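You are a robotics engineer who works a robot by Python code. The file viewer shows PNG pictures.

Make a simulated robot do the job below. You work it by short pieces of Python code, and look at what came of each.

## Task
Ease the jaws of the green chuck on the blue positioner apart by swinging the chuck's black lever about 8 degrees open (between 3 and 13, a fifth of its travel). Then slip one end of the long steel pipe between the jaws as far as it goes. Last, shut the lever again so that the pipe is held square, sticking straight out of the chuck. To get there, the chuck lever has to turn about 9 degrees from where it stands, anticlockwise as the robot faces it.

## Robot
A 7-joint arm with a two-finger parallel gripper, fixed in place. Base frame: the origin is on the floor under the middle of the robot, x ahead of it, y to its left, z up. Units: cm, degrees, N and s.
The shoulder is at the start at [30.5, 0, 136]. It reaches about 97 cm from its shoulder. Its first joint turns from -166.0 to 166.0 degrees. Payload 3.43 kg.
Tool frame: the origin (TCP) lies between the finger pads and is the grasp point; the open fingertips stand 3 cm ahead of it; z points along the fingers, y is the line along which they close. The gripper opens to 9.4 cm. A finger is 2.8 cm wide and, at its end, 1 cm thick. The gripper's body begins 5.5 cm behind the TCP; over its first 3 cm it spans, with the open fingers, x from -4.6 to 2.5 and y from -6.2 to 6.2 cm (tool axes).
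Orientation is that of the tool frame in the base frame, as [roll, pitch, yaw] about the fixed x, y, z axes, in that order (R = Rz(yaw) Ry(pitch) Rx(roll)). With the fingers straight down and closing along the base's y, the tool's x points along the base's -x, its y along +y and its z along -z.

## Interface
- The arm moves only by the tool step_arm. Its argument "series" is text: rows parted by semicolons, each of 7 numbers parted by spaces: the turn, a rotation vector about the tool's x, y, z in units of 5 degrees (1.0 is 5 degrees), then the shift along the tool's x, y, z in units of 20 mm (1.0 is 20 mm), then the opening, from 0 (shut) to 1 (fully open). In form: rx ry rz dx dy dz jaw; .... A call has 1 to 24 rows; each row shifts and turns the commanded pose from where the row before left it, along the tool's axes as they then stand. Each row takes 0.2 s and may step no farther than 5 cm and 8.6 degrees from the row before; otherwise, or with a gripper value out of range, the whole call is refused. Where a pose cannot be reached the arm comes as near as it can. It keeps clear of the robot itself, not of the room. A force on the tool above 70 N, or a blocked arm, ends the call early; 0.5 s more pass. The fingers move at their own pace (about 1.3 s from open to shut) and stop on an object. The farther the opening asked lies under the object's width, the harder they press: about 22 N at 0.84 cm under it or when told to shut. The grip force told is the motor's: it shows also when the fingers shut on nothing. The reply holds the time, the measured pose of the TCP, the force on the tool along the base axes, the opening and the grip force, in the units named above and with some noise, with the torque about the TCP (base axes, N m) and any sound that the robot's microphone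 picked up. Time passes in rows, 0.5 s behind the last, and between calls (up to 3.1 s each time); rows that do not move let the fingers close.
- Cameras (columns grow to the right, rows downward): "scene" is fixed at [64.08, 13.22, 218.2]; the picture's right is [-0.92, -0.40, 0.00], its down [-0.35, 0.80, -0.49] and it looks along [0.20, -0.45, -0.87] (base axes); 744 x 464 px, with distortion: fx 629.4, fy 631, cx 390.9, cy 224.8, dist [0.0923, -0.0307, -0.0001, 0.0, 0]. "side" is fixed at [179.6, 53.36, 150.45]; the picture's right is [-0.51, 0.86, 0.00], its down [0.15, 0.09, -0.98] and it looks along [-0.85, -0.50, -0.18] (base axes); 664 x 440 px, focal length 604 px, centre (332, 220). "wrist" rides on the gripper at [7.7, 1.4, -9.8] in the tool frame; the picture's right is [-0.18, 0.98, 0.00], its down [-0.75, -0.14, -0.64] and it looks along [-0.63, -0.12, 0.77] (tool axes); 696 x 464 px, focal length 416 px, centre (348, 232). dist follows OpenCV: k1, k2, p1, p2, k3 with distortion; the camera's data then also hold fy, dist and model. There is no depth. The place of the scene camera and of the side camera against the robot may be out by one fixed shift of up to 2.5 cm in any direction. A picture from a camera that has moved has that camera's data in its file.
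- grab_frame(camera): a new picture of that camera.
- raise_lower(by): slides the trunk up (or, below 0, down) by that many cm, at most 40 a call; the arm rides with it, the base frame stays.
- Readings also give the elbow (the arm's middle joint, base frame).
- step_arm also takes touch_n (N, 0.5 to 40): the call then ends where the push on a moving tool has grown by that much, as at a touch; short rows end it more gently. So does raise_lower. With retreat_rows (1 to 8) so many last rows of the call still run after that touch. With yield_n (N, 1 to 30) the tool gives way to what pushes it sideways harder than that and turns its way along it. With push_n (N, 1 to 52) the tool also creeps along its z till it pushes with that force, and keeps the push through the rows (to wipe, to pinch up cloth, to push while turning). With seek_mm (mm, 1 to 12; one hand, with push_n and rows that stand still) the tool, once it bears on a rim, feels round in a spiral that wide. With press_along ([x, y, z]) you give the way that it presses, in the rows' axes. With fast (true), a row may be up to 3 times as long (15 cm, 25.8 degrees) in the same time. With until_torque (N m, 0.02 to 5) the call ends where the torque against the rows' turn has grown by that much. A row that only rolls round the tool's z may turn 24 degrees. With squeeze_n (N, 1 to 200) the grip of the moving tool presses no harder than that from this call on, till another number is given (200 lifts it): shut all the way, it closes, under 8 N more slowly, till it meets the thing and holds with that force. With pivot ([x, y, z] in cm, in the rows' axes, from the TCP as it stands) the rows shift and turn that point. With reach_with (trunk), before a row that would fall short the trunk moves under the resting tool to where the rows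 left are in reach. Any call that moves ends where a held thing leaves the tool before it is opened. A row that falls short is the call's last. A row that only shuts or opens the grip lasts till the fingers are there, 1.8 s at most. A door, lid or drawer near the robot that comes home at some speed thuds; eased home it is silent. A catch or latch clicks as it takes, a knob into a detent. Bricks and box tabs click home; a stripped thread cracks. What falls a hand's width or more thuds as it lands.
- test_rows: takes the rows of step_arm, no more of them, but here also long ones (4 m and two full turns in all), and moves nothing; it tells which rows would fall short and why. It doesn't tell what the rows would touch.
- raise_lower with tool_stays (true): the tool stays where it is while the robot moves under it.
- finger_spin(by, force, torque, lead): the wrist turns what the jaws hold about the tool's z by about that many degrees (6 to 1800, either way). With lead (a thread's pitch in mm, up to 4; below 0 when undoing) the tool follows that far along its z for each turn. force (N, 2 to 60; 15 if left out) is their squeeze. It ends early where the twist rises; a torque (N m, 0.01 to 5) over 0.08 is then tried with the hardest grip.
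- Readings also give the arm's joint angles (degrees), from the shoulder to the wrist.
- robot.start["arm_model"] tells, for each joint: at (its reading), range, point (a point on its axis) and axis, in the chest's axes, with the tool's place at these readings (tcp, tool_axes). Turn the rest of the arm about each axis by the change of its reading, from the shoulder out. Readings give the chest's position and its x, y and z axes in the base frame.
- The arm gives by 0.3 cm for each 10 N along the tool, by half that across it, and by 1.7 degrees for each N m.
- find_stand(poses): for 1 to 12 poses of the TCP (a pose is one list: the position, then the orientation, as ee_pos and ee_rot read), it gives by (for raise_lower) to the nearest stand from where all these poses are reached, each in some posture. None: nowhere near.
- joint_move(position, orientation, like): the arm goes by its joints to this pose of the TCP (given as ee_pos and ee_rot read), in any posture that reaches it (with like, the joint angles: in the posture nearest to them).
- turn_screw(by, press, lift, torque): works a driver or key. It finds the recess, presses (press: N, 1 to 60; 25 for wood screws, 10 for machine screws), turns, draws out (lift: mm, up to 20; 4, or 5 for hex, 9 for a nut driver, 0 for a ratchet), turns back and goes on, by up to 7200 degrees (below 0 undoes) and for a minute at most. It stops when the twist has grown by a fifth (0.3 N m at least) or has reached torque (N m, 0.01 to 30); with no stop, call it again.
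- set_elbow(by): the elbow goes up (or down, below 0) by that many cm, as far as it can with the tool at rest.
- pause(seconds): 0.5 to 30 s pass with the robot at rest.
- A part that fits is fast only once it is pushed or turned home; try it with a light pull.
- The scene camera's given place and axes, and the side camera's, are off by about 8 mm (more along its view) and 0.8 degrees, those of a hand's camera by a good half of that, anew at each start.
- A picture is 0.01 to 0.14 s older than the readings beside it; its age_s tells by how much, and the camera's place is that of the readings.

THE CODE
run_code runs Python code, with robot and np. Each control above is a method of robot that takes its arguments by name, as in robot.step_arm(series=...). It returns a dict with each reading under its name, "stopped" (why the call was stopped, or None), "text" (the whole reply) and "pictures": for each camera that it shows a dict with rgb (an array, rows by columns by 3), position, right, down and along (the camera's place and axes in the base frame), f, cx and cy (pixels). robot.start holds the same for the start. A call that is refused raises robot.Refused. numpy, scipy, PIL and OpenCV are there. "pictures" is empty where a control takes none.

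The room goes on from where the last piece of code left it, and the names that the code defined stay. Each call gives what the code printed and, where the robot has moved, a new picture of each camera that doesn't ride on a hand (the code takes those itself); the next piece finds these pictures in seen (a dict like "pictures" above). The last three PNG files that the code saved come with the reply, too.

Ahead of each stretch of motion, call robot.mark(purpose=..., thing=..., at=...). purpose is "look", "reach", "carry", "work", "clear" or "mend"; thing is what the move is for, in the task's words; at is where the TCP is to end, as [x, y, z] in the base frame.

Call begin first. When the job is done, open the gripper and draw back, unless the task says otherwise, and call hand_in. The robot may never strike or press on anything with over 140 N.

Request:
begin()

```text
The code runs in /workdir/runs/start0.
time: 0.0
ee_pos: [46.95, 18.25, 156.42]
ee_rot: [180.0, 0.1, -180.0]
wrist_force: [0.6, 0.1, -0.2]
wrist_torque: [-0.01, 0.02, 0.0]
grip_width: 9.41
grip_force: 0.2
joint angles: [18.6, 120.2, -36.2, 114.6, -34.3, 115.1, -55.0]
elbow: [62.91, -8.62, 159.13]
trunk travel left (down, up): [-47.5, 1.5]
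chest position: [30.69, 0.05, 135.94]
chest axes: [[1.0, 0.0004, -0.0014], [-0.0004, 1.0, -0.0002], [0.0014, 0.0002, 1.0]]
at 0 s; pictures: scene, side
```

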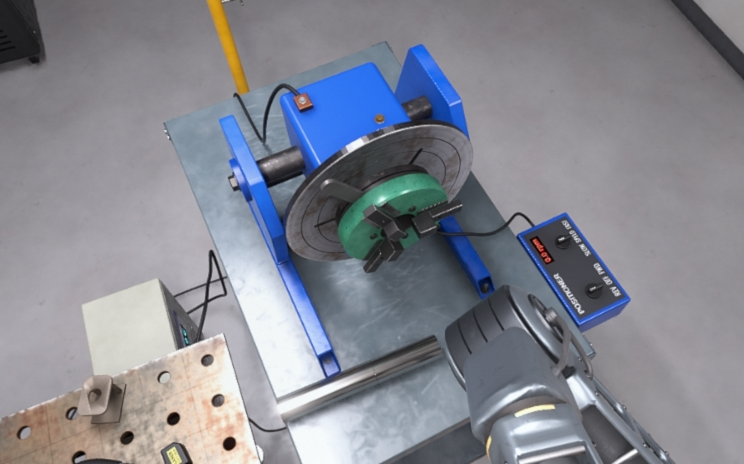

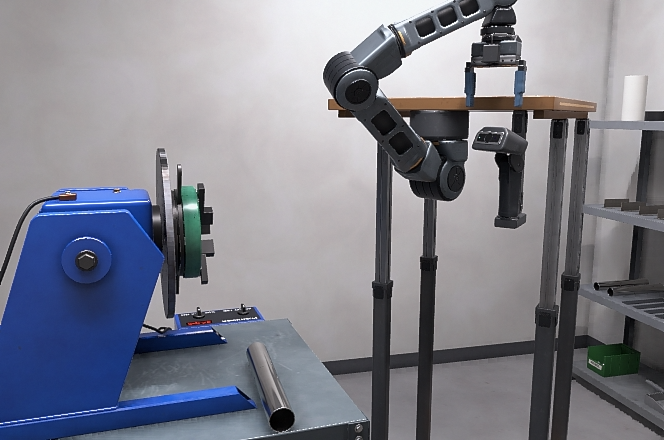

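```python
import numpy as np, cv2
from PIL import Image
s=robot.start
print(s.keys())
for k,v in s.items():
    if k not in('pictures','text'): print(k,v)
for c,p in s['pictures'].items():
    print(c,{k:v for k,v in p.items() if k!='rgb'})
w=robot.grab_frame(camera='wrist')
print(w.keys(), w['text'])
p=w['pictures']['wrist']
print({k:v for k,v in p.items() if k!='rgb'})
Image.fromarray(p['rgb']).save('wrist0.png')
def crop(p,x0,y0,x1,y1,k,name):
    im=Image.fromarray(p['rgb']).crop((x0,y0,x1,y1)).resize(((x1-x0)*k,(y1-y0)*k),Image.BICUBIC); im.save(name)
crop(s['pictures']['scene'],270,110,490,290,5,'sc.png')
crop(s['pictures']['side'],130,135,310,335,5,'sd.png')
```

```text
dict_keys(['stopped', 'text', 'time', 'ee_pos', 'ee_rot', 'wrist_force', 'wrist_torque', 'grip_width', 'grip_force', 'joint angles', 'elbow', 'trunk travel left (down, up)', 'chest position', 'chest axes', 'pictures', 'arm_model'])
stopped None
time 0.0
ee_pos [46.95, 18.25, 156.42]
ee_rot [180.0, 0.1, -180.0]
wrist_force [0.6, 0.1, -0.2]
wrist_torque [-0.01, 0.02, 0.0]
grip_width 9.41
grip_force 0.2
joint angles [18.6, 120.2, -36.2, 114.6, -34.3, 115.1, -55.0]
elbow [62.91, -8.62, 159.13]
trunk travel left (down, up) [-47.5, 1.5]
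chest position [30.69, 0.05, 135.94]
chest axes [[1.0, 0.0004, -0.0014], [-0.0004, 1.0, -0.0002], [0.0014, 0.0002, 1.0]]
arm_model {'at': [18.62, 120.21, -36.18, 114.63, -34.33, 115.13, -55.01], 'range': [[-164.0, 164.0], [-84.0, 124.0], [-147.0, 147.0], [2.0, 147.0], [-164.0, 164.0], [-115.0, 115.0], [-172.0, 172.0]], 'point': [[-0.21, -0.04, 10.13], [-0.19, -0.03, 0.13], [9.69, -3.37, 6.22], [31.99, -8.47, 23.16], [28.63, 0.15, 30.93], [15.99, 18.16, 41.22], [16.0, 18.16, 34.22]], 'axis': [[0.0014, 0.0002, -1.0], [-0.3193, -0.9476, -0.0007], [0.8183, -0.2761, 0.5042], [-0.5399, -0.6702, 0.5093], [-0.5204, 0.7413, 0.4238], [-0.819, -0.5738, -0.0019], [0.0021, 0.0004, -1.0]], 'slides': [False, False, False, False, False, False, False], 'tcp': [16.03, 18.16, 20.72], 'tool_axes': [[-1.0, -0.0004, -0.0021], [-0.0004, 1.0, 0.0004], [0.0021, 0.0004, -1.0]]}
scene {'position': array([ 64.08,  13.22, 218.2 ]), 'right': array([-0.9171, -0.3987,  0.    ]), 'down': array([-0.347 ,  0.7983, -0.4922]), 'along': array([ 0.1962, -0.4514, -0.8705]), 'f': 629.4, 'cx': 390.9, 'cy': 224.8, 'fy': 631.0, 'dist': array([ 0.0923, -0.0307, -0.0001,  0.    ,  0.    ]), 'model': 'radial', 'age_s': 0.076}
wrist {'position': array([ 39.17,  19.91, 166.07]), 'right': array([ 1.832e-01,  9.831e-01, -3.000e-04]), 'down': array([ 0.7539, -0.1404,  0.6418]), 'along': array([ 0.6309, -0.1178, -0.7669]), 'f': 416.1, 'cx': 348.0, 'cy': 232.0, 'age_s': 0.034}
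side {'position': array([179.6 ,  53.36, 150.45]), 'right': array([-0.5057,  0.8627,  0.    ]), 'down': array([ 0.1538,  0.0902, -0.984 ]), 'along': array([-0.8489, -0.4976, -0.1783]), 'f': 604.4, 'cx': 332.0, 'cy': 220.0, 'age_s': 0.081}
dict_keys(['stopped', 'text', 'taken', 'pictures']) taken
{'position': array([ 39.17,  19.91, 166.07]), 'right': array([ 1.832e-01,  9.831e-01, -3.000e-04]), 'down': array([ 0.7539, -0.1404,  0.6418]), 'along': array([ 0.6309, -0.1178, -0.7669]), 'f': 416.1, 'cx': 348.0, 'cy': 232.0, 'age_s': 0.034}
at 0 s; pictures: wrist0.png, sc.png, sd.png
```

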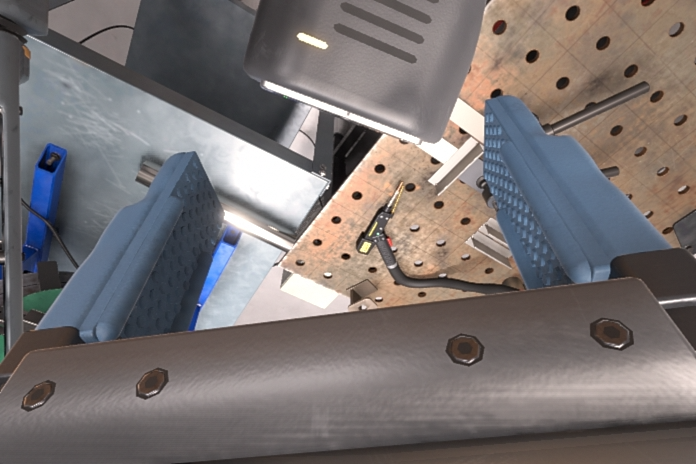

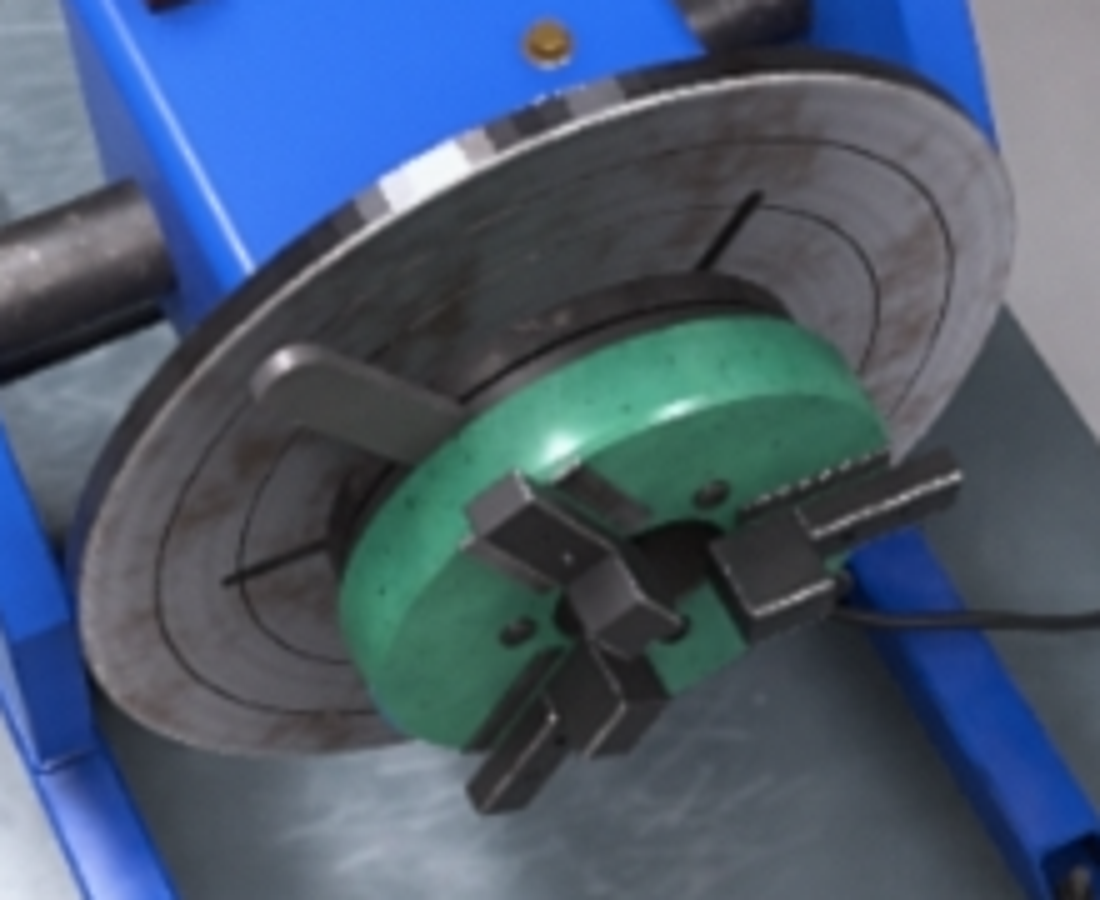

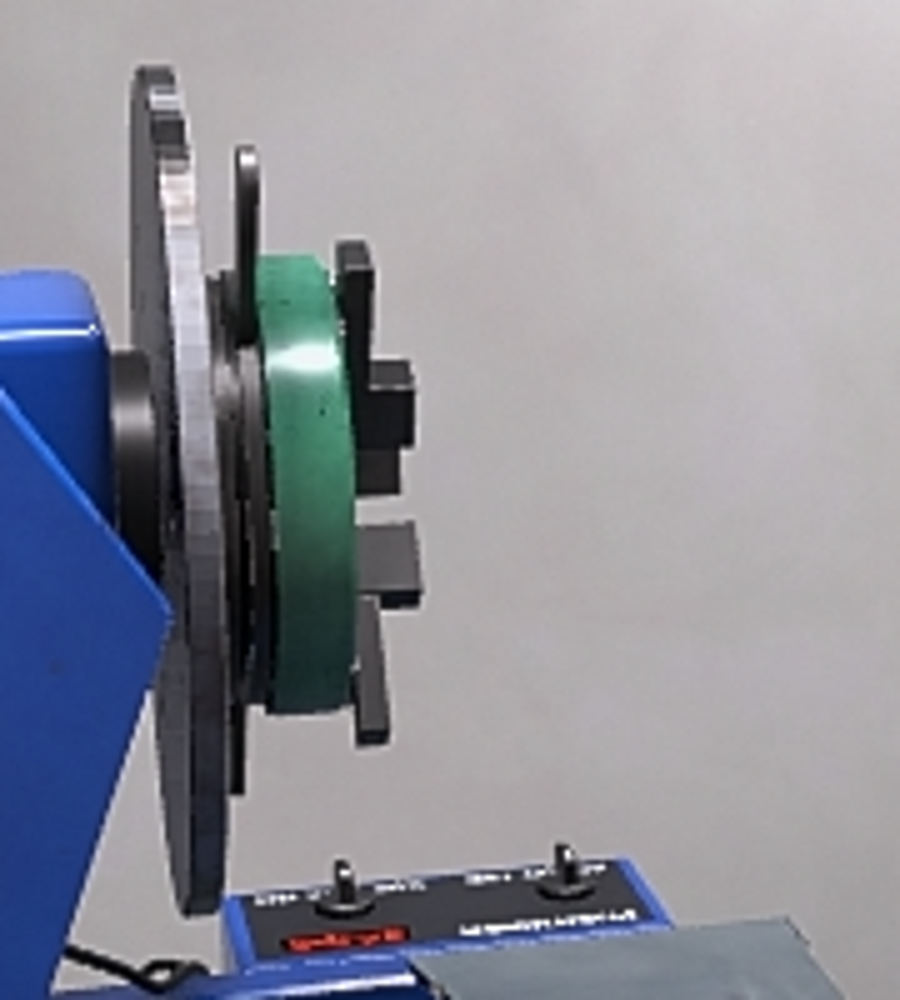

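```python
from scipy.spatial.transform import Rotation as Rot
from scipy.optimize import least_squares
from PIL import ImageDraw
P0=s['pictures']
def ray(p,u,v):
    if 'dist' in p:
        K=np.array([[p['f'],0,p['cx']],[0,p['fy'],p['cy']],[0,0,1.]])
        x,y=cv2.undistortPoints(np.array([[[u,v]]],float),K,np.array(p['dist'])).ravel()
    else: x,y=(u-p['cx'])/p['f'],(v-p['cy'])/p['f']
    d=np.array(p['right'])*x+np.array(p['down'])*y+np.array(p['along'])
    return np.array(p['position'],float),d/np.linalg.norm(d)
def proj(p,X):
    X=np.atleast_2d(X)-p['position']
    z=X@p['along'];x=X@p['right']/z;y=X@p['down']/z
    if 'dist' in p:
        k1,k2,p1,p2,k3=p['dist'];r=x*x+y*y;g=1+k1*r+k2*r*r+k3*r**3
        x,y=x*g+2*p1*x*y+p2*(r+2*x*x),y*g+p1*(r+2*y*y)+2*p2*x*y
    return np.stack([p['cx']+p['f']*x,p['cy']+p.get('fy',p['f'])*y],1)
def tri(*obs):
    A=np.zeros((3,3));b=np.zeros(3);R=[]
    for p,u,v in obs:
        o,d=ray(p,u,v);M=np.eye(3)-np.outer(d,d);A+=M;b+=M@o;R.append((o,M))
    X=np.linalg.solve(A,b)
    return X.round(2),[round(float(np.linalg.norm(M@(X-o))),2) for o,M in R]
def onz(p,u,v,z):
    o,d=ray(p,u,v);return o+d*(z-o[2])/d[2]
def crop(p,x0,y0,x1,y1,k,name,pts=None,grid=10,gam=1.0,lines=None):
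    a=p['rgb']
    if gam!=1: a=(255*(a/255.)**gam).astype(np.uint8)
    im=Image.fromarray(a).crop((x0,y0,x1,y1)).resize(((x1-x0)*k,(y1-y0)*k),Image.BICUBIC)
    d=ImageDraw.Draw(im)
    T=lambda u,v:((u-x0+.5)*k,(v-y0+.5)*k)
    if grid:
        for u in range(-(-x0//grid)*grid,x1,grid):
            X=T(u,0)[0]; d.line([X,0,X,8],fill='yellow'); d.text((X+2,8),str(u),fill='red')
        for v in range(-(-y0//grid)*grid,y1,grid):
            Y=T(0,v)[1]; d.line([0,Y,8,Y],fill='yellow'); d.text((10,Y-4),str(v),fill='red')
    if pts is not None:
        for u,v in pts:
            X,Y=T(u,v); d.ellipse([X-1.5,Y-1.5,X+1.5,Y+1.5],fill='red')
    if lines is not None:
        for L in lines:
            d.line([T(u,v) for u,v in L],fill='red',width=1)
    im.save(name)
crop(P0['scene'],310,160,470,280,8,'a.png',gam=.7)
crop(P0['side'],150,140,230,325,7,'b.png',gam=.7)
crop(P0['side'],130,295,380,440,5,'c.png',gam=.8)
```

```text
at 0 s; pictures: a.png, b.png, c.png
```

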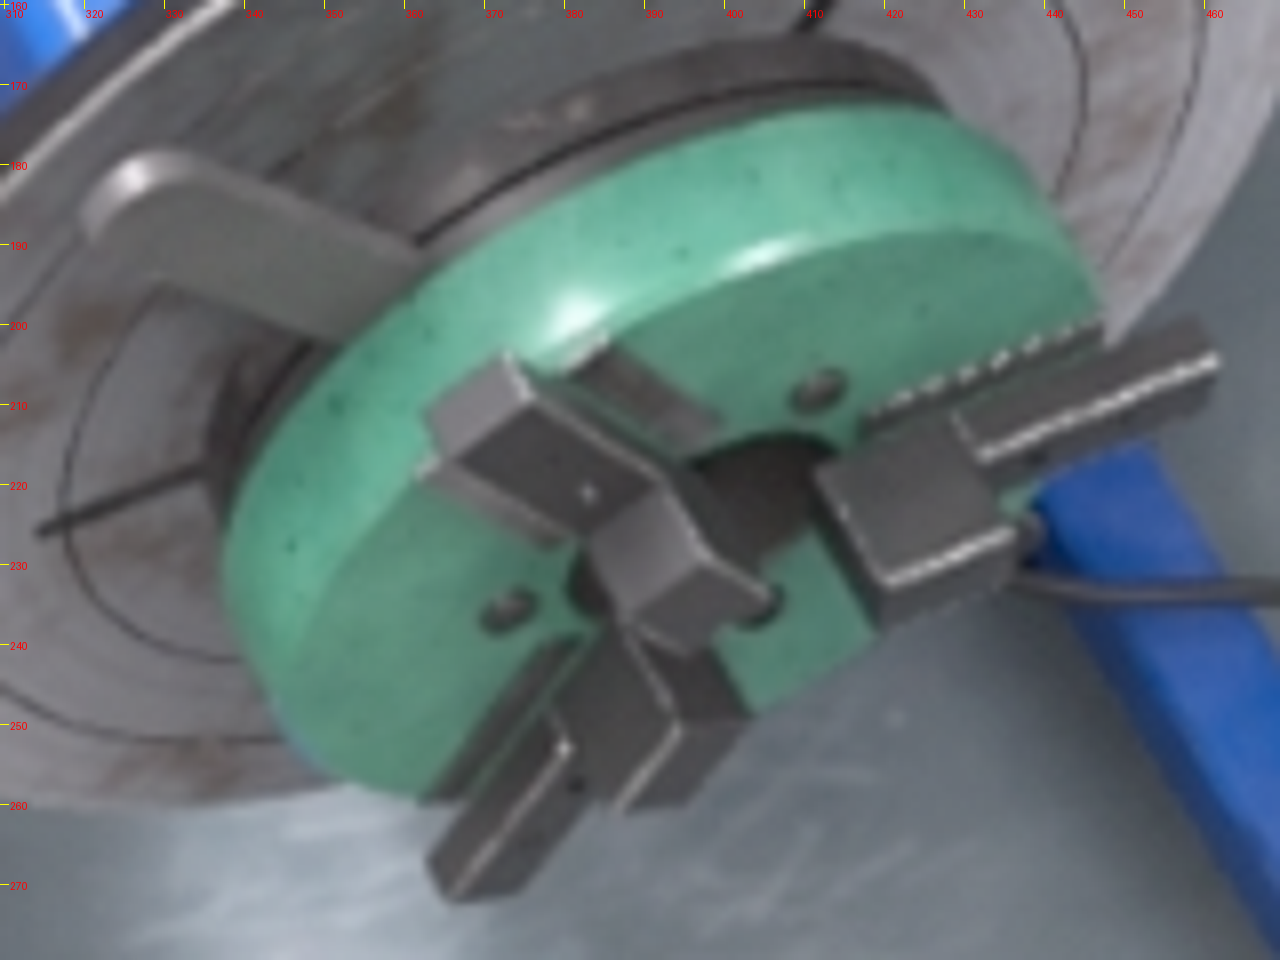

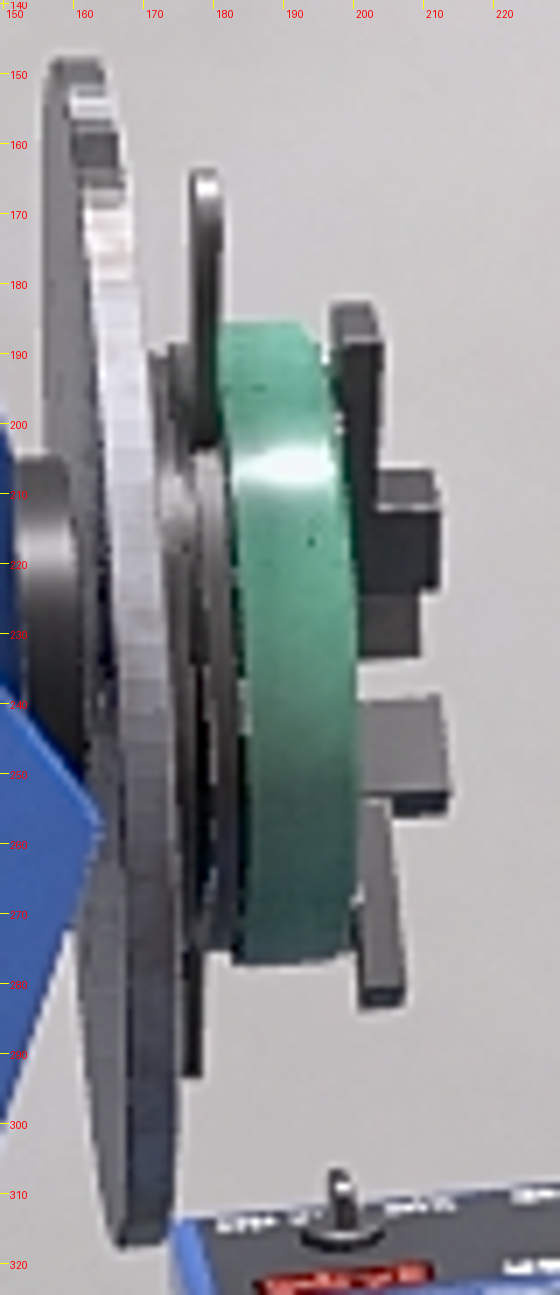

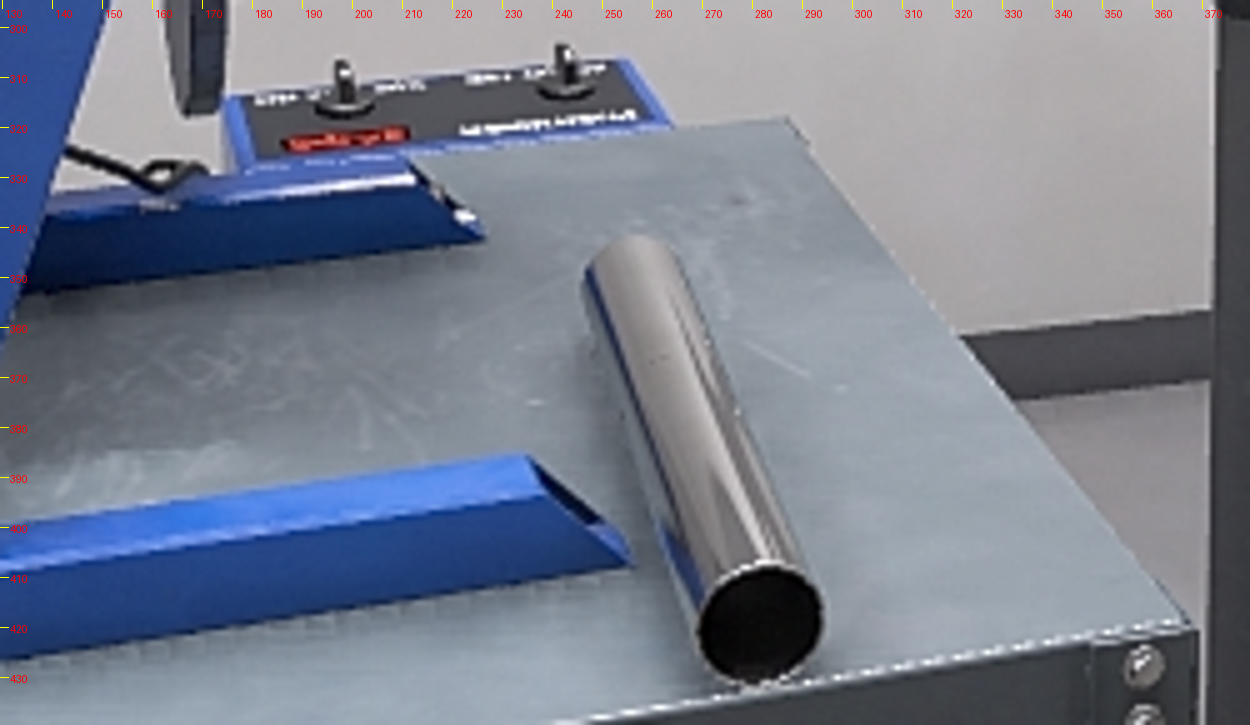

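```python
SC,SD,W0=P0['scene'],P0['side'],P0['wrist']
print('lever tip',tri((SC,324.5,182.5),(SD,178.5,164.5)))
print('top jaw outer end',tri((SC,369.5,211),(SD,200,185.5)))
print('top jaw front',tri((SC,396.5,235),(SD,212,216)))
print('low jaw outer',tri((SC,370,271.5),(SD,207,282)))
print('low jaw front',tri((SC,394.5,255),(SD,213,248)))
print('right jaw front',tri((SC,428,232),(SD,209,228)))
print('pipe near end',tri((SC,282,410),(SD,281.5,419)))
print('foot tip',tri((SC,326,377),(SD,256,407)))
print('cart corner',tri((SC,594,353),(SD,287,318)))
print('knob1',tri((SC,563,241),(SD,198,312)))
print('knob2',tri((SC,595,291),(SD,242.5,308)))
crop(SC,240,300,500,464,4,'a.png',gam=.8,grid=20)
crop(W0,0,100,360,350,3,'b.png',gam=.8,grid=20)
crop(SD,320,0,620,260,4,'c.png',gam=.8,grid=20)
```

```text
lever tip (array([ 94.  , -30.51, 139.95]), [0.52, 0.52])
top jaw outer end (array([ 87.21, -31.37, 135.09]), [0.62, 0.62])
top jaw front (array([ 83.02, -32.45, 128.18]), [0.39, 0.39])
low jaw outer (array([ 87.3 , -30.45, 114.95]), [0.55, 0.55])
low jaw front (array([ 83.25, -32.23, 121.26]), [0.43, 0.43])
right jaw front (array([ 79.09, -36.97, 124.48]), [0.38, 0.38])
pipe near end (array([95.3 , -5.93, 94.49]), [0.78, 0.78])
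foot tip (array([ 90.82, -15.34,  92.37]), [0.73, 0.73])
cart corner (array([ 42.54, -41.7 ,  91.53]), [0.28, 0.28])
knob1 (array([ 55.56, -63.49,  93.32]), [0.44, 0.44])
knob2 (array([ 46.14, -54.65,  93.27]), [0.58, 0.58])
at 0 s; pictures: a.png, b.png, c.png
```

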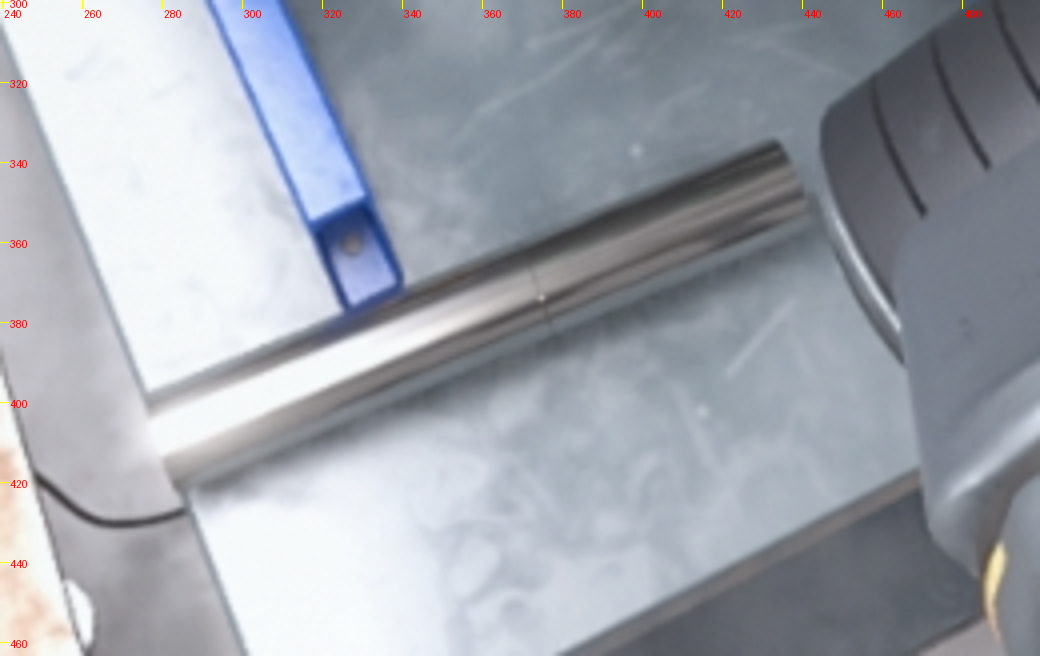

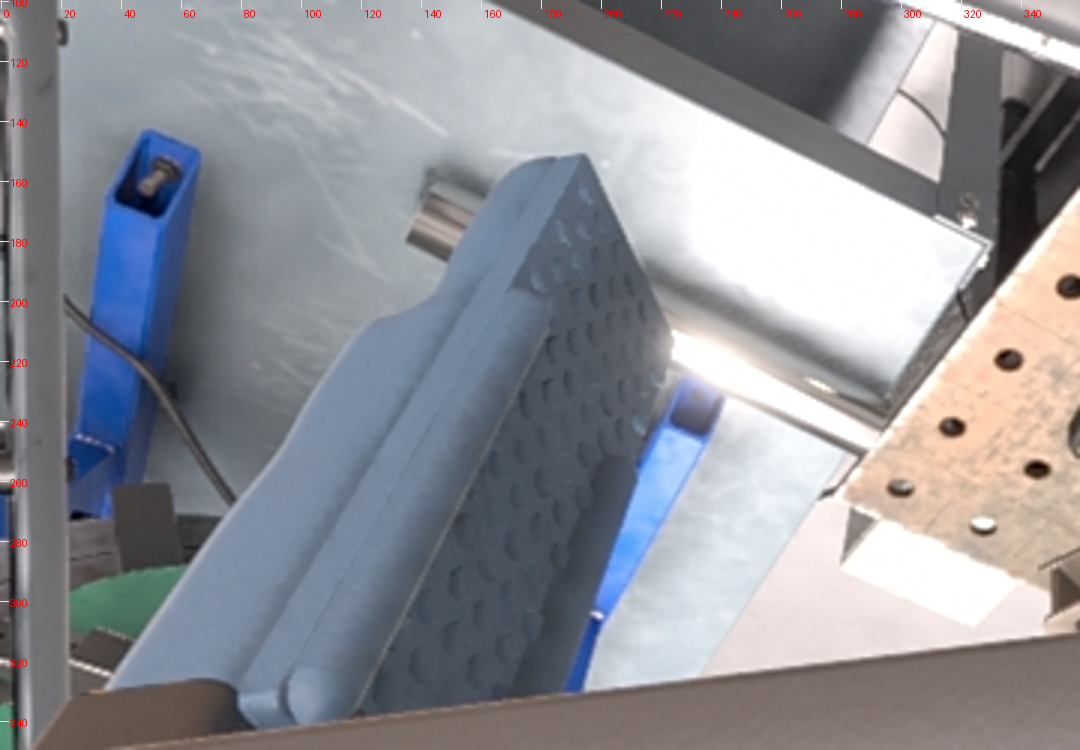

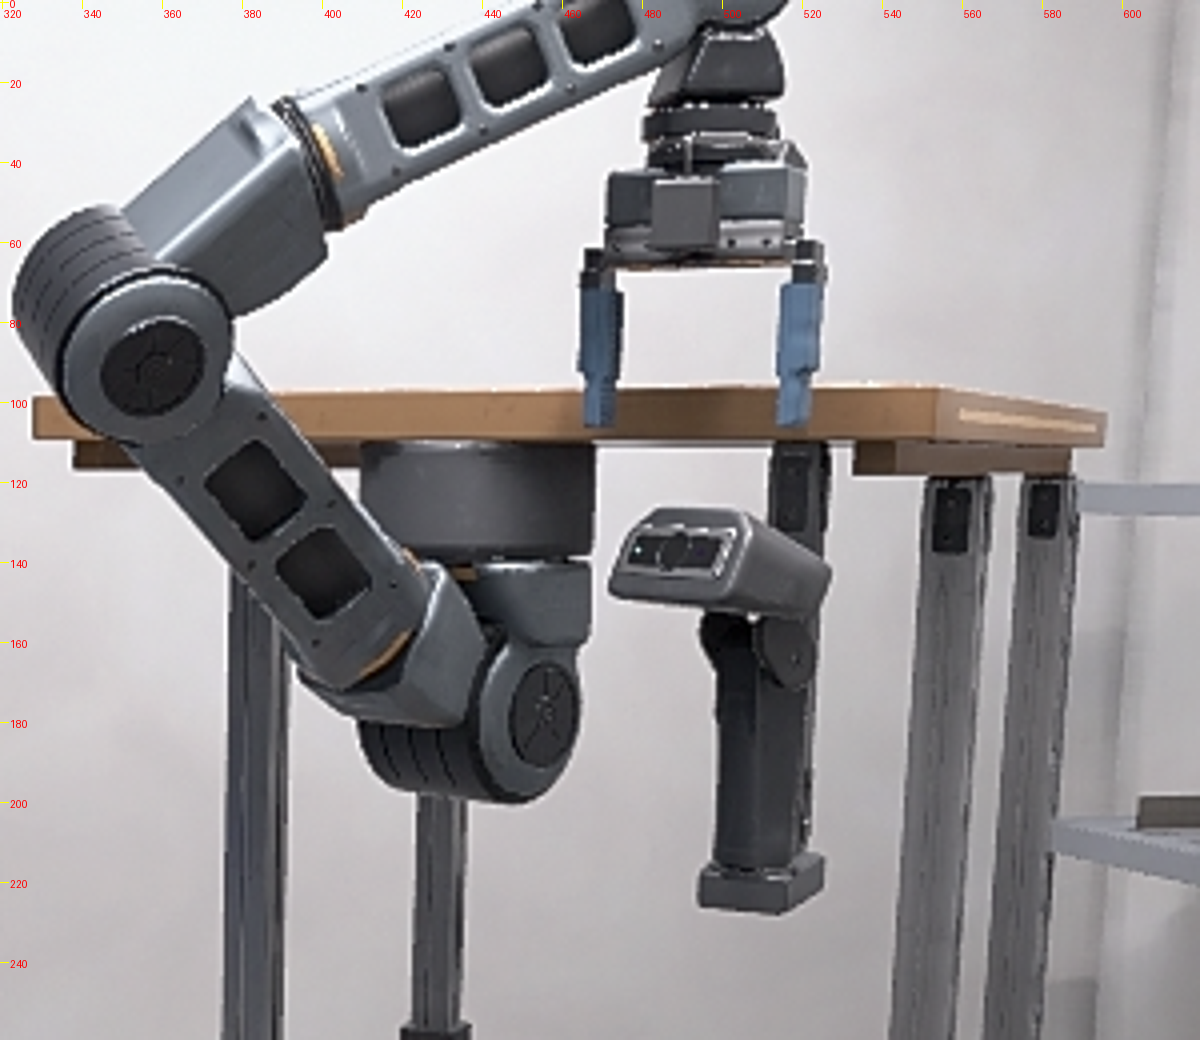

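```python
def ang(a,b): d=b-a; return np.degrees(np.arctan2(d[1],d[0])).round(2), np.linalg.norm(d).round(2)
for nm,p,a,b in [('front edge',SC,(380,463),(469,416.5)),('left edge',SC,(166,122),(301,463)),('back edge',SC,(166,122),(387,41)),('front side',SD,(287,318),(368,420)),('left side',SD,(240,439),(368,420)),('wrist front',W0,(164,100),(330,181)),('wrist left',W0,(234,325),(330,181))]:
    A,B=onz(p,*a,92),onz(p,*b,92);print(nm,A.round(1),B.round(1),ang(A,B))
print('pipe',tri((SC,438,344.5),(SD,256,351.5)),tri((SC,438,344.5),(W0,140,169)),tri((SD,256,351.5),(W0,140,169)))
print('corner',tri((SD,368,420),(W0,330,181)))
print('finger tips proj', proj(SD,[[46.95,18.25-5.2,153.42],[46.95,18.25+5.2,153.42]]))
crop(SC,275,110,485,275,6,'a.png',gam=.8)
```

```text
front edge [74.  -4.4 92. ] [ 61.5 -19.   92. ] (np.float64(-130.42), np.float64(19.24))
left edge [155.8 -56.8  92. ] [87.6  1.5 92. ] (np.float64(139.5), np.float64(89.77))
back edge [155.8 -56.8  92. ] [ 116.4 -104.6   92. ] (np.float64(-129.52), np.float64(61.92))
front side [ 43.6 -41.3  92. ] [83.5  5.1 92. ] (np.float64(49.24), np.float64(61.23))
left side [101.3 -11.8  92. ] [83.5  5.1 92. ] (np.float64(136.53), np.float64(24.51))
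wrist front [ 62.9 -18.9  92. ] [85.6  7.4 92. ] (np.float64(49.06), np.float64(34.73))
wrist left [128.2 -29.8  92. ] [85.6  7.4 92. ] (np.float64(138.84), np.float64(56.51))
pipe (array([ 72.33, -29.69,  94.44]), [0.52, 0.52]) (array([ 72.36, -27.34,  97.78]), [0.85, 0.85]) (array([ 74.17, -28.61,  95.28]), [0.29, 0.29])
corner (array([85.38,  6.8 , 93.  ]), [0.77, 0.77])
finger tips proj [[479.76934867  96.68221523]
 [528.50458227  96.12141831]]
at 0 s; pictures: a.png
```

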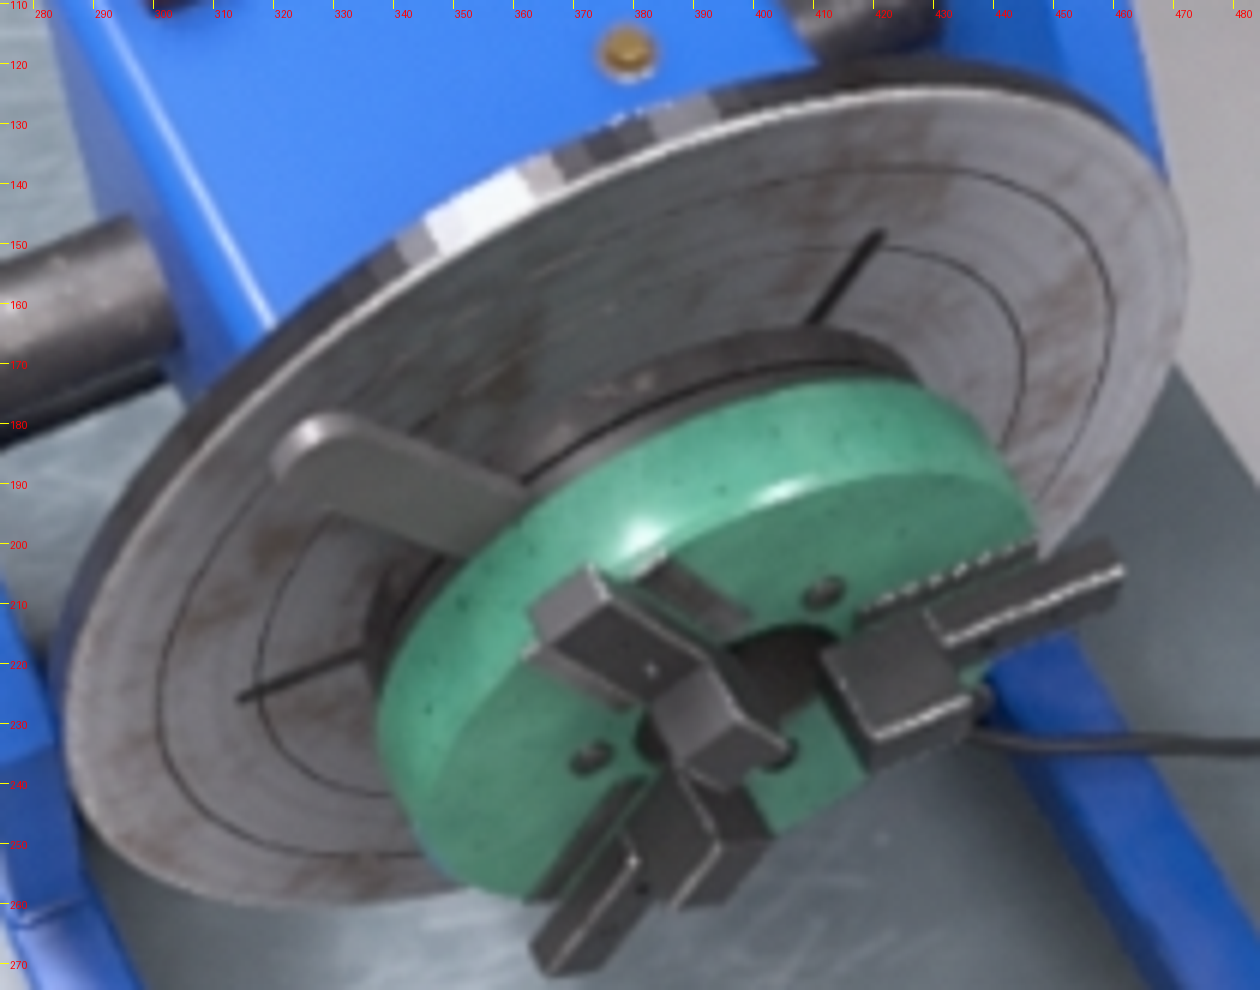

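```python
def uncrop(pts,x0,y0,k): return np.array([[x0+u/k-.5,y0+v/k-.5] for u,v in pts])
disc_sc=uncrop([(950,90),(850,96),(720,128),(600,172),(480,235),(380,297),(280,375),(200,462),(130,560),(80,660),(64,740),(85,815),(150,872),(250,902),(350,908),(450,902),(1050,108),(1130,152),(1177,220),(1187,280),(1172,370),(1130,455),(1070,535)],275,110,6)
r2_sc=uncrop([(930,166),(1040,197),(1100,260),(1113,320),(1095,400),(1040,485),(800,182),(157,705),(175,620),(180,785),(260,838),(380,857)],275,110,6)
r3_sc=uncrop([(900,248),(980,280),(1024,360),(1005,440),(257,675),(275,600),(285,755),(370,793)],275,110,6)
def axes(yaw,pit=0):
    y,p=np.radians([yaw,pit]);n=np.array([np.cos(y)*np.cos(p),np.sin(y)*np.cos(p),np.sin(p)])
    e1=np.cross([0,0,1],n);e1/=np.linalg.norm(e1);e2=np.cross(n,e1)   # e1 right as one faces it, e2 up
    return e1,e2,n
def onplane(p,uv,C,n):
    o,d=ray(p,*uv);return o+d*((C-o)@n)/(d@n)
def res(x):
    C=np.array([x[0],x[1],124.7]);e1,e2,n=axes(x[2],x[3]);r=[]
    for pts,R in((disc_sc,x[4]),(r2_sc,x[5]),(r3_sc,x[6])):
        r+=[np.linalg.norm(onplane(SC,q,C,n)-C)-R for q in pts]
    return r
o=least_squares(res,[88,-40,139,0,18,15,12]);print(o.x,np.std(o.fun))
e1,e2,n=axes(o.x[2],o.x[3]);C=np.array([*o.x[:2],124.7])
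for nm,X in dict(lever=[94,-30.51,139.95],j1=[87.21,-31.37,135.09],j1f=[83.02,-32.45,128.18],j2f=[83.25,-32.23,121.26],j3f=[79.09,-36.97,124.48],j2=[87.3,-30.45,114.95]).items():
    d=np.array(X)-C;print(nm,np.round([d@e1,d@e2,d@n,np.hypot(d@e1,d@e2),np.degrees(np.arctan2(d@e2,d@e1))],2))
```

```text
[ 88.44457776 -39.3052704  139.68282545   0.57926955  17.87069496
  15.16703947  12.2660033 ] 0.12565423139221713
lever [-10.3   15.23   1.61  18.39 124.06]
j1 [ -5.25  10.33   6.18  11.59 116.95]
j1f [ -1.72   3.39   8.61   3.8  116.84]
j2f [  -2.03   -3.53    8.5     4.07 -119.97]
j3f [ 4.27 -0.31  8.64  4.28 -4.12]
j2 [  -6.01   -9.82    6.5    11.51 -121.48]
at 0 s; pictures: none, as the robot has not moved
```

```python
from scipy.spatial.transform import Slerp, RotationSpline
from scipy.interpolate import CubicSpline, PchipInterpolator
st=dict(s); LOG=[]; PICS=[dict(st=st,scene=SC,side=SD,wrist=W0)]
def RM(r): return Rot.from_euler('xyz',r['ee_rot'],degrees=True).as_matrix()
def pose(r=None):
    r=r or st; return np.array(r['ee_pos'],float),RM(r)
def frame(x,z):
    z=np.array(z,float);z/=np.linalg.norm(z);x=np.array(x,float);x=x-z*(x@z);x/=np.linalg.norm(x);return np.stack([x,np.cross(z,x),z],1)
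def rows_from(poses,p0,R0):
    out=[]
    for p,R,j in poses:
        d=R0.T@(p-p0)/2; w=np.degrees(Rot.from_matrix(R0.T@R).as_rotvec())/5
        out.append(' '.join('%.4f'%v for v in [*w,*d,j])); p0,R0=p,R
    return '; '.join(out)
def path(wps,j0,N=None,start=None,vmax=4.0,wmax=7.5,ease=.25):
    p0,R0=start or pose()
    Ps=np.array([p0]+[w[0] for w in wps]);Rs=Rot.from_matrix([R0]+[w[1] for w in wps]);Js=[j0]+[w[2] for w in wps]
    seg=[max(np.linalg.norm(Ps[i+1]-Ps[i])/vmax,np.degrees((Rs[i].inv()*Rs[i+1]).magnitude())/wmax,1e-3) for i in range(len(wps))]
    T=np.r_[0,np.cumsum(seg)]
    fp=PchipInterpolator(T,Ps);fr=Slerp(T,Rs)
    for n_ in ([N] if N else range(2,60)):
        t=(np.arange(n_)+.5)/n_;v=np.minimum(1,np.minimum(t,1-t)/ease*.8+.2);u=np.minimum(np.cumsum(v)/v.sum()*T[-1],T[-1])
        poses=[(fp(a),fr(a).as_matrix(),float(np.interp(a,T,Js))) for a in u]
        q=[(p0,R0,0)]+poses
        if all(np.linalg.norm(b[0]-a[0])<=vmax*1.1 and np.degrees(Rot.from_matrix(a[1].T@b[1]).magnitude())<=wmax*1.1 for a,b in zip(q,q[1:])): break
    return rows_from(poses,p0,R0),poses
def show(r):
    print({k:r[k] for k in('stopped','time','ee_pos','ee_rot','wrist_force','wrist_torque','grip_width','grip_force','joint angles','elbow','chest position') if k in r})
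    ex={k:v for k,v in r.items() if k not in s and k!='pictures'}
    if ex: print(ex)
def go(series,**kw):
    global st
    st=robot.step_arm(series=series,**kw);LOG.append(st);show(st);return st
def avg(cam,n_=6):
    fs=[robot.grab_frame(camera=cam)['pictures'][cam] for _ in range(n_)]
    p=dict(fs[-1]);p['rgb']=np.mean([f['rgb'] for f in fs],0).round().astype(np.uint8)
    for k in('position','right','down','along'): p[k]=np.mean([f[k] for f in fs],0)
    return p
def snap(n_=3):
    d=dict(st=st,**{c:avg(c,n_) for c in('wrist','scene','side')});PICS.append(d)
    Image.fromarray(d['wrist']['rgb']).resize((1392,928),Image.BICUBIC).save('w.png');print('pic',len(PICS)-1);return d
e1,e2,n=axes(139.3,0);C=np.array([88.44,-39.3,124.7])+[-0.5,1.8,1.5]
def ur(a): a=np.radians(a);return np.cos(a)*e1+np.sin(a)*e2
def Rlev(a,tilt=30):
    t=np.radians(tilt);return frame(n,-ur(a)*np.cos(t)-n*np.sin(t))
RL=Rlev(123)
pre=C+ur(123)*22+n*19
print(pre, Rot.from_matrix(RL).as_euler('xyz',degrees=True))
ser,ps=path([(pre,RL,1.0)],1.0);print(len(ps))
print(robot.test_rows(series=ser)['text'])
gr=C+ur(123)*17.5+n*3.6
print(robot.test_rows(series=rows_from(ps+[(gr,RL,.6)],*pose()))['text'])
# where would things fall in the wrist picture
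pw,Rw=pose();CAMt=dict(position=Rw.T@(W0['position']-pw),**{k:Rw.T@W0[k] for k in('right','down','along')});print(CAMt)
def wcam(p,R): return dict(position=p+R@CAMt['position'],f=416.1,cx=348,cy=232,**{k:R@CAMt[k] for k in('right','down','along')})
for i,(p,R,j) in enumerate(ps):
    print(i,p.round(1),proj(wcam(p,R),[C+n*5,C+ur(123)*17+n*2.3,[72,-28,96],[95,-4,96]]).round().tolist())
```

```text
[ 81.34892901 -16.02612016 144.65075249] [-143.13482208   24.7926283   156.75562403]
15
would fall short: row 2, 3, 4, 5, 6, 7, 8 (row 2: the arm would meet the robot's body; short by 2.2 cm and 2.0 degrees; another posture of the arm reaches the last pose; with reach_with the robot looks for a place from which the rows are in reach)
would fall short: row 2, 3, 4, 5, 6, 7, 8, 9, 10, 11, 12, 13, 14, 15, 16 (row 2: the arm would meet the robot's body; short by 2.2 cm and 2.0 degrees; another posture of the arm reaches the last pose; with reach_with the robot looks for a place from which the rows are in reach)
{'position': array([ 7.76314573,  1.66      , -9.66356396]), 'right': array([-1.83199197e-01,  9.83100000e-01,  6.19743700e-04]), 'down': array([-0.755019  , -0.1404    , -0.64048322]), 'along': array([-0.62956055, -0.1178    ,  0.76799996])}
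0 [ 47.8  17.4 156.1] [[74.0, 326.0], [90.0, 439.0], [145.0, 155.0], [298.0, 228.0]]
1 [ 49.3  15.9 155.6] [[94.0, 313.0], [110.0, 425.0], [163.0, 143.0], [316.0, 217.0]]
2 [ 51.4  13.8 154.9] [[120.0, 296.0], [137.0, 408.0], [186.0, 126.0], [341.0, 201.0]]
3 [ 54.1  11.1 154. ] [[151.0, 276.0], [169.0, 387.0], [214.0, 103.0], [373.0, 180.0]]
4 [ 57.    8.2 153. ] [[181.0, 254.0], [200.0, 367.0], [243.0, 76.0], [408.0, 156.0]]
5 [ 59.9   5.4 152. ] [[208.0, 233.0], [228.0, 349.0], [271.0, 47.0], [445.0, 131.0]]
6 [ 62.7   2.5 151. ] [[234.0, 212.0], [254.0, 333.0], [297.0, 15.0], [485.0, 102.0]]
7 [ 65.6  -0.3 150. ] [[257.0, 191.0], [278.0, 317.0], [324.0, -22.0], [530.0, 68.0]]
8 [ 68.4  -3.2 149.1] [[278.0, 168.0], [301.0, 302.0], [350.0, -65.0], [581.0, 28.0]]
9 [ 71.3  -6.  148.1] [[298.0, 144.0], [322.0, 288.0], [376.0, -117.0], [643.0, -22.0]]
10 [ 74.2  -8.9 147.1] [[316.0, 117.0], [341.0, 275.0], [403.0, -182.0], [721.0, -89.0]]
11 [ 76.9 -11.6 146.2] [[331.0, 89.0], [356.0, 263.0], [430.0, -261.0], [821.0, -177.0]]
12 [ 79.  -13.7 145.5] [[340.0, 64.0], [367.0, 253.0], [452.0, -340.0], [930.0, -276.0]]
13 [ 80.5 -15.2 145. ] [[346.0, 45.0], [373.0, 247.0], [468.0, -409.0], [1035.0, -374.0]]
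14 [ 81.3 -16.  144.7] [[348.0, 32.0], [376.0, 243.0], [478.0, -456.0], [1114.0, -448.0]]
at 0 s; pictures: scene, side
```

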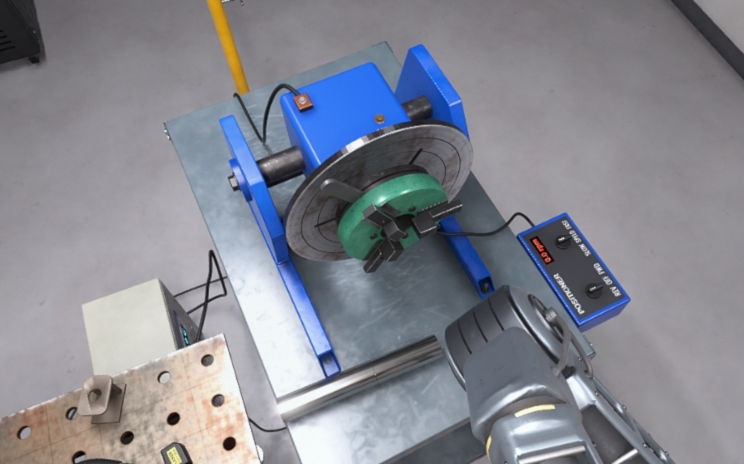

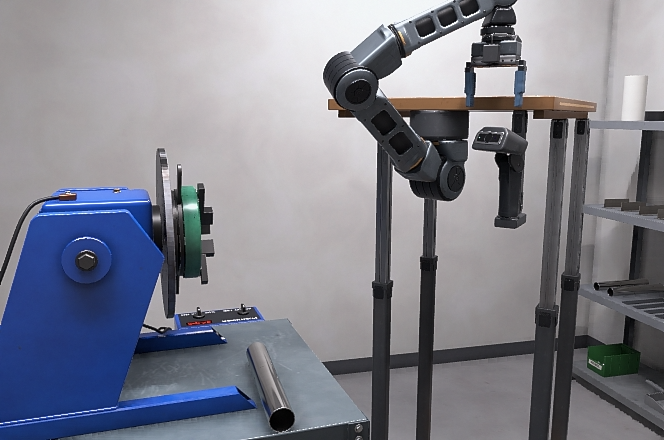

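```python
p0,R0=pose()
sl=Slerp([0,1],Rot.from_matrix([R0,RL]))
Ri=lambda f: sl(f).as_matrix()
for mid,f in [((58,11,157.5),.25),((58,8,158),.3),((60,13,157),.3),((58,11,159),.2)]:
    ser,ps=path([(np.array(mid,float),Ri(f),1.0),(np.array([71,-4,151.]),Ri(.65),1.0)],1.0)
    print(mid,len(ps),robot.test_rows(series=ser)['text'])
    print('   ',robot.test_rows(series=rows_from(ps+[(pre,RL,.6),(gr,RL,.6)],*pose()))['text'])
```

```text
(58, 11, 157.5) 11 would fall short: row 1, 2, 3, 4, 5, 6, 7 (row 1: the arm would meet the robot's body; short by 1.0 cm and 1.0 degrees; another posture of the arm reaches the last pose; with reach_with the robot looks for a place from which the rows are in reach)
    would fall short: row 1, 2, 3, 4, 5, 6, 7, 8, 9, 10, 11, 12, 13 (row 1: the arm would meet the robot's body; short by 1.0 cm and 1.0 degrees; another posture of the arm reaches the last pose; with reach_with the robot looks for a place from which the rows are in reach)
(58, 8, 158) 10 would fall short: row 1, 2, 3, 4, 5, 6 (row 1: the arm would meet the robot's body; short by 1.2 cm and 1.0 degrees; another posture of the arm reaches the last pose; with reach_with the robot looks for a place from which the rows are in reach)
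    would fall short: row 1, 2, 3, 4, 5, 6, 7, 8, 9, 10, 11, 12 (row 1: the arm would meet the robot's body; short by 1.2 cm and 1.0 degrees; another posture of the arm reaches the last pose; with reach_with the robot looks for a place from which the rows are in reach)
(60, 13, 157) 11 would fall short: row 1, 2, 3, 4, 5, 6 (row 1: the arm would meet the robot's body; short by 1.1 cm and 1.0 degrees; another posture of the arm reaches the last pose; with reach_with the robot looks for a place from which the rows are in reach)
    would fall short: row 1, 2, 3, 4, 5, 6, 7, 8, 9, 10, 11, 12, 13 (row 1: the arm would meet the robot's body; short by 1.1 cm and 1.0 degrees; another posture of the arm reaches the last pose; with reach_with the robot looks for a place from which the rows are in reach)
(58, 11, 159) 11 would fall short: row 1, 2, 3, 4, 5, 6, 7 (row 1: the arm would meet the robot's body; short by 1.0 cm and 1.0 degrees; another posture of the arm reaches the last pose; with reach_with the robot looks for a place from which the rows are in reach)
    would fall short: row 1, 2, 3, 4, 5, 6, 7, 8, 9, 10, 11, 12, 13 (row 1: the arm would meet the robot's body; short by 1.0 cm and 1.0 degrees; another posture of the arm reaches the last pose; with reach_with the robot looks for a place from which the rows are in reach)
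at 0 s; pictures: scene, side
```

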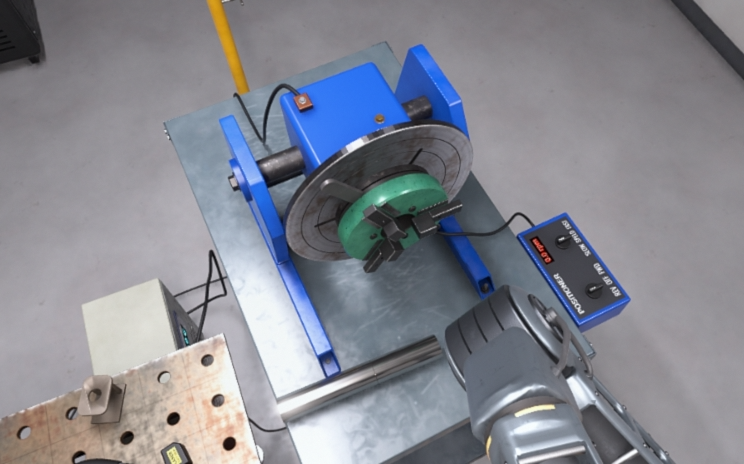

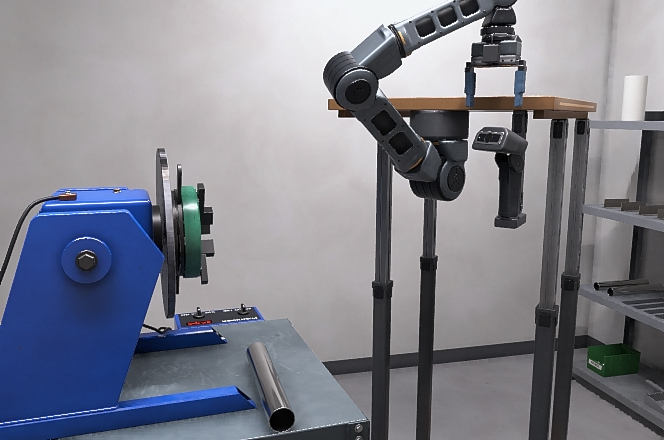

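```python
def T(poses): return robot.test_rows(series=rows_from(poses,*pose()))['text']
for d in [(0,0,0),(4,0,0),(-4,0,0),(0,4,0),(0,-4,0),(0,0,4),(0,0,-2),(15,0,0),(15,0,-5),(15,-10,0)]:
    print(d,T([(p0+d,R0,1)])[:110])
for w in [(8,0,0),(-8,0,0),(0,8,0),(0,-8,0),(0,0,8),(0,0,-8)]:
    print('rot',w,T([(p0,Rot.from_rotvec(np.radians(w)).as_matrix()@R0,1)])[:110])
AM=s['arm_model']
def fk(q,chest=None):
    chest=chest or st
    cp=np.array(chest['chest position']);cR=np.array(chest['chest axes']).T
    R=np.eye(3);t=np.zeros(3);pts=[]
    for i in range(7):
        a=np.array(AM['axis'][i]);a=a/np.linalg.norm(a);p=np.array(AM['point'][i])
        pts.append(R@p+t)
        Ri_=Rot.from_rotvec(a*np.radians(q[i]-AM['at'][i])).as_matrix()
        t=R@(p-Ri_@p)+t;R=R@Ri_
    return cp+cR@(R@np.array(AM['tcp'])+t),cR@R@np.array(AM['tool_axes']).T,cp+np.array(pts)@cR.T
lo,hi=np.array(AM['range']).T
def ik(p,R,q0,w=.01):
    q0=np.clip(q0,lo+.01,hi-.01)
    def f(q):
        a,b,_=fk(q);return np.r_[a-p,np.degrees(Rot.from_matrix(R.T@b).as_rotvec())*.5,w*(q-q0)]
    o=least_squares(f,q0,bounds=(lo,hi));return o.x,np.linalg.norm(o.fun[:6])
def sim(ps,q=None,every=1):
    q=np.array(st['joint angles']) if q is None else q
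    for i,(p,R,j) in enumerate(ps):
        q,e=ik(p,R,q)
        if i%every==0 or i==len(ps)-1: print(i,q.round(0),round(e,2),'elbow',fk(q)[2][3].round(0))
    return q
print(fk(st['joint angles'])[0])
ser,ps=path([(pre,RL,1.0),(gr,RL,1)],1.0);sim(ps)
```

```text
(0, 0, 0) every row is in reach
(4, 0, 0) every row is in reach
(-4, 0, 0) every row is in reach
(0, 4, 0) would fall short: row 1 (row 1: the arm would meet the robot's body; short by 0.9 cm and 0.0 degrees; no clear
(0, -4, 0) every row is in reach
(0, 0, 4) would fall short: row 1 (row 1: the arm would meet the robot's body; short by 3.8 cm and 0.0 degrees; no clear
(0, 0, -2) every row is in reach
(15, 0, 0) would fall short: row 1 (row 1: the arm would meet the robot's body; short by 10.6 cm and 0.0 degrees; no clea
(15, 0, -5) every row is in reach
(15, -10, 0) would fall short: row 1 (row 1: the arm would meet the robot's body; short by 8.0 cm and 0.0 degrees; no clear
rot (8, 0, 0) every row is in reach
rot (-8, 0, 0) would fall short: row 1 (row 1: the arm would meet the robot's body; short by 0.0 cm and 8.0 degrees; no clear
rot (0, 8, 0) every row is in reach
rot (0, -8, 0) would fall short: row 1 (row 1: the arm would meet the robot's body; short by 0.0 cm and 7.0 degrees; no clear
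rot (0, 0, 8) every row is in reach
rot (0, 0, -8) every row is in reach
[ 46.73610735  18.23626861 156.63860202]
0 [ 22. 121. -37. 115. -35. 115. -58.] 0.0 elbow [ 62. -10. 159.]
1 [ 27. 121. -39. 116. -35. 115. -62.] 0.0 elbow [ 61. -13. 160.]
2 [ 33. 123. -40. 116. -36. 115. -68.] 0.0 elbow [ 59. -15. 160.]
3 [ 40. 124. -43. 117. -38. 115. -74.] 0.12 elbow [ 57. -18. 161.]
4 [ 46. 124. -46. 118. -41. 115. -80.] 0.76 elbow [ 55. -21. 161.]
5 [ 51. 124. -49. 118. -46. 115. -86.] 1.29 elbow [ 53. -23. 161.]
6 [ 55. 124. -53. 118. -52. 115. -91.] 1.66 elbow [ 52. -24. 161.]
7 [ 58. 124. -57. 117. -58. 115. -95.] 1.85 elbow [ 51. -25. 160.]
8 [ 59. 124. -62. 116. -65. 115. -99.] 1.86 elbow [ 50. -26. 160.]
9 [  60.  124.  -67.  113.  -71.  115. -102.] 1.69 elbow [ 50. -26. 160.]
10 [  59.  124.  -72.  110.  -78.  115. -105.] 1.33 elbow [ 50. -26. 160.]
11 [  58.  124.  -78.  107.  -84.  115. -107.] 0.75 elbow [ 51. -26. 159.]
12 [  56.  124.  -83.  102.  -89.  115. -109.] 0.0 elbow [ 52. -25. 159.]
13 [  55.  123.  -87.   98.  -94.  113. -113.] 0.0 elbow [ 53. -26. 158.]
14 [  55.  121.  -90.   92.  -98.  110. -118.] 0.0 elbow [ 54. -26. 157.]
15 [  54.  119.  -92.   87. -101.  108. -122.] 0.0 elbow [ 54. -26. 156.]
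16 [  53.  118.  -94.   83. -103.  106. -125.] 0.0 elbow [ 55. -26. 155.]
17 [  52.  117.  -95.   80. -104.  104. -127.] 0.0 elbow [ 56. -26. 154.]
18 [  51.  117.  -96.   78. -105.  103. -129.] 0.0 elbow [ 56. -26. 154.]
at 0 s; pictures: scene, side
```

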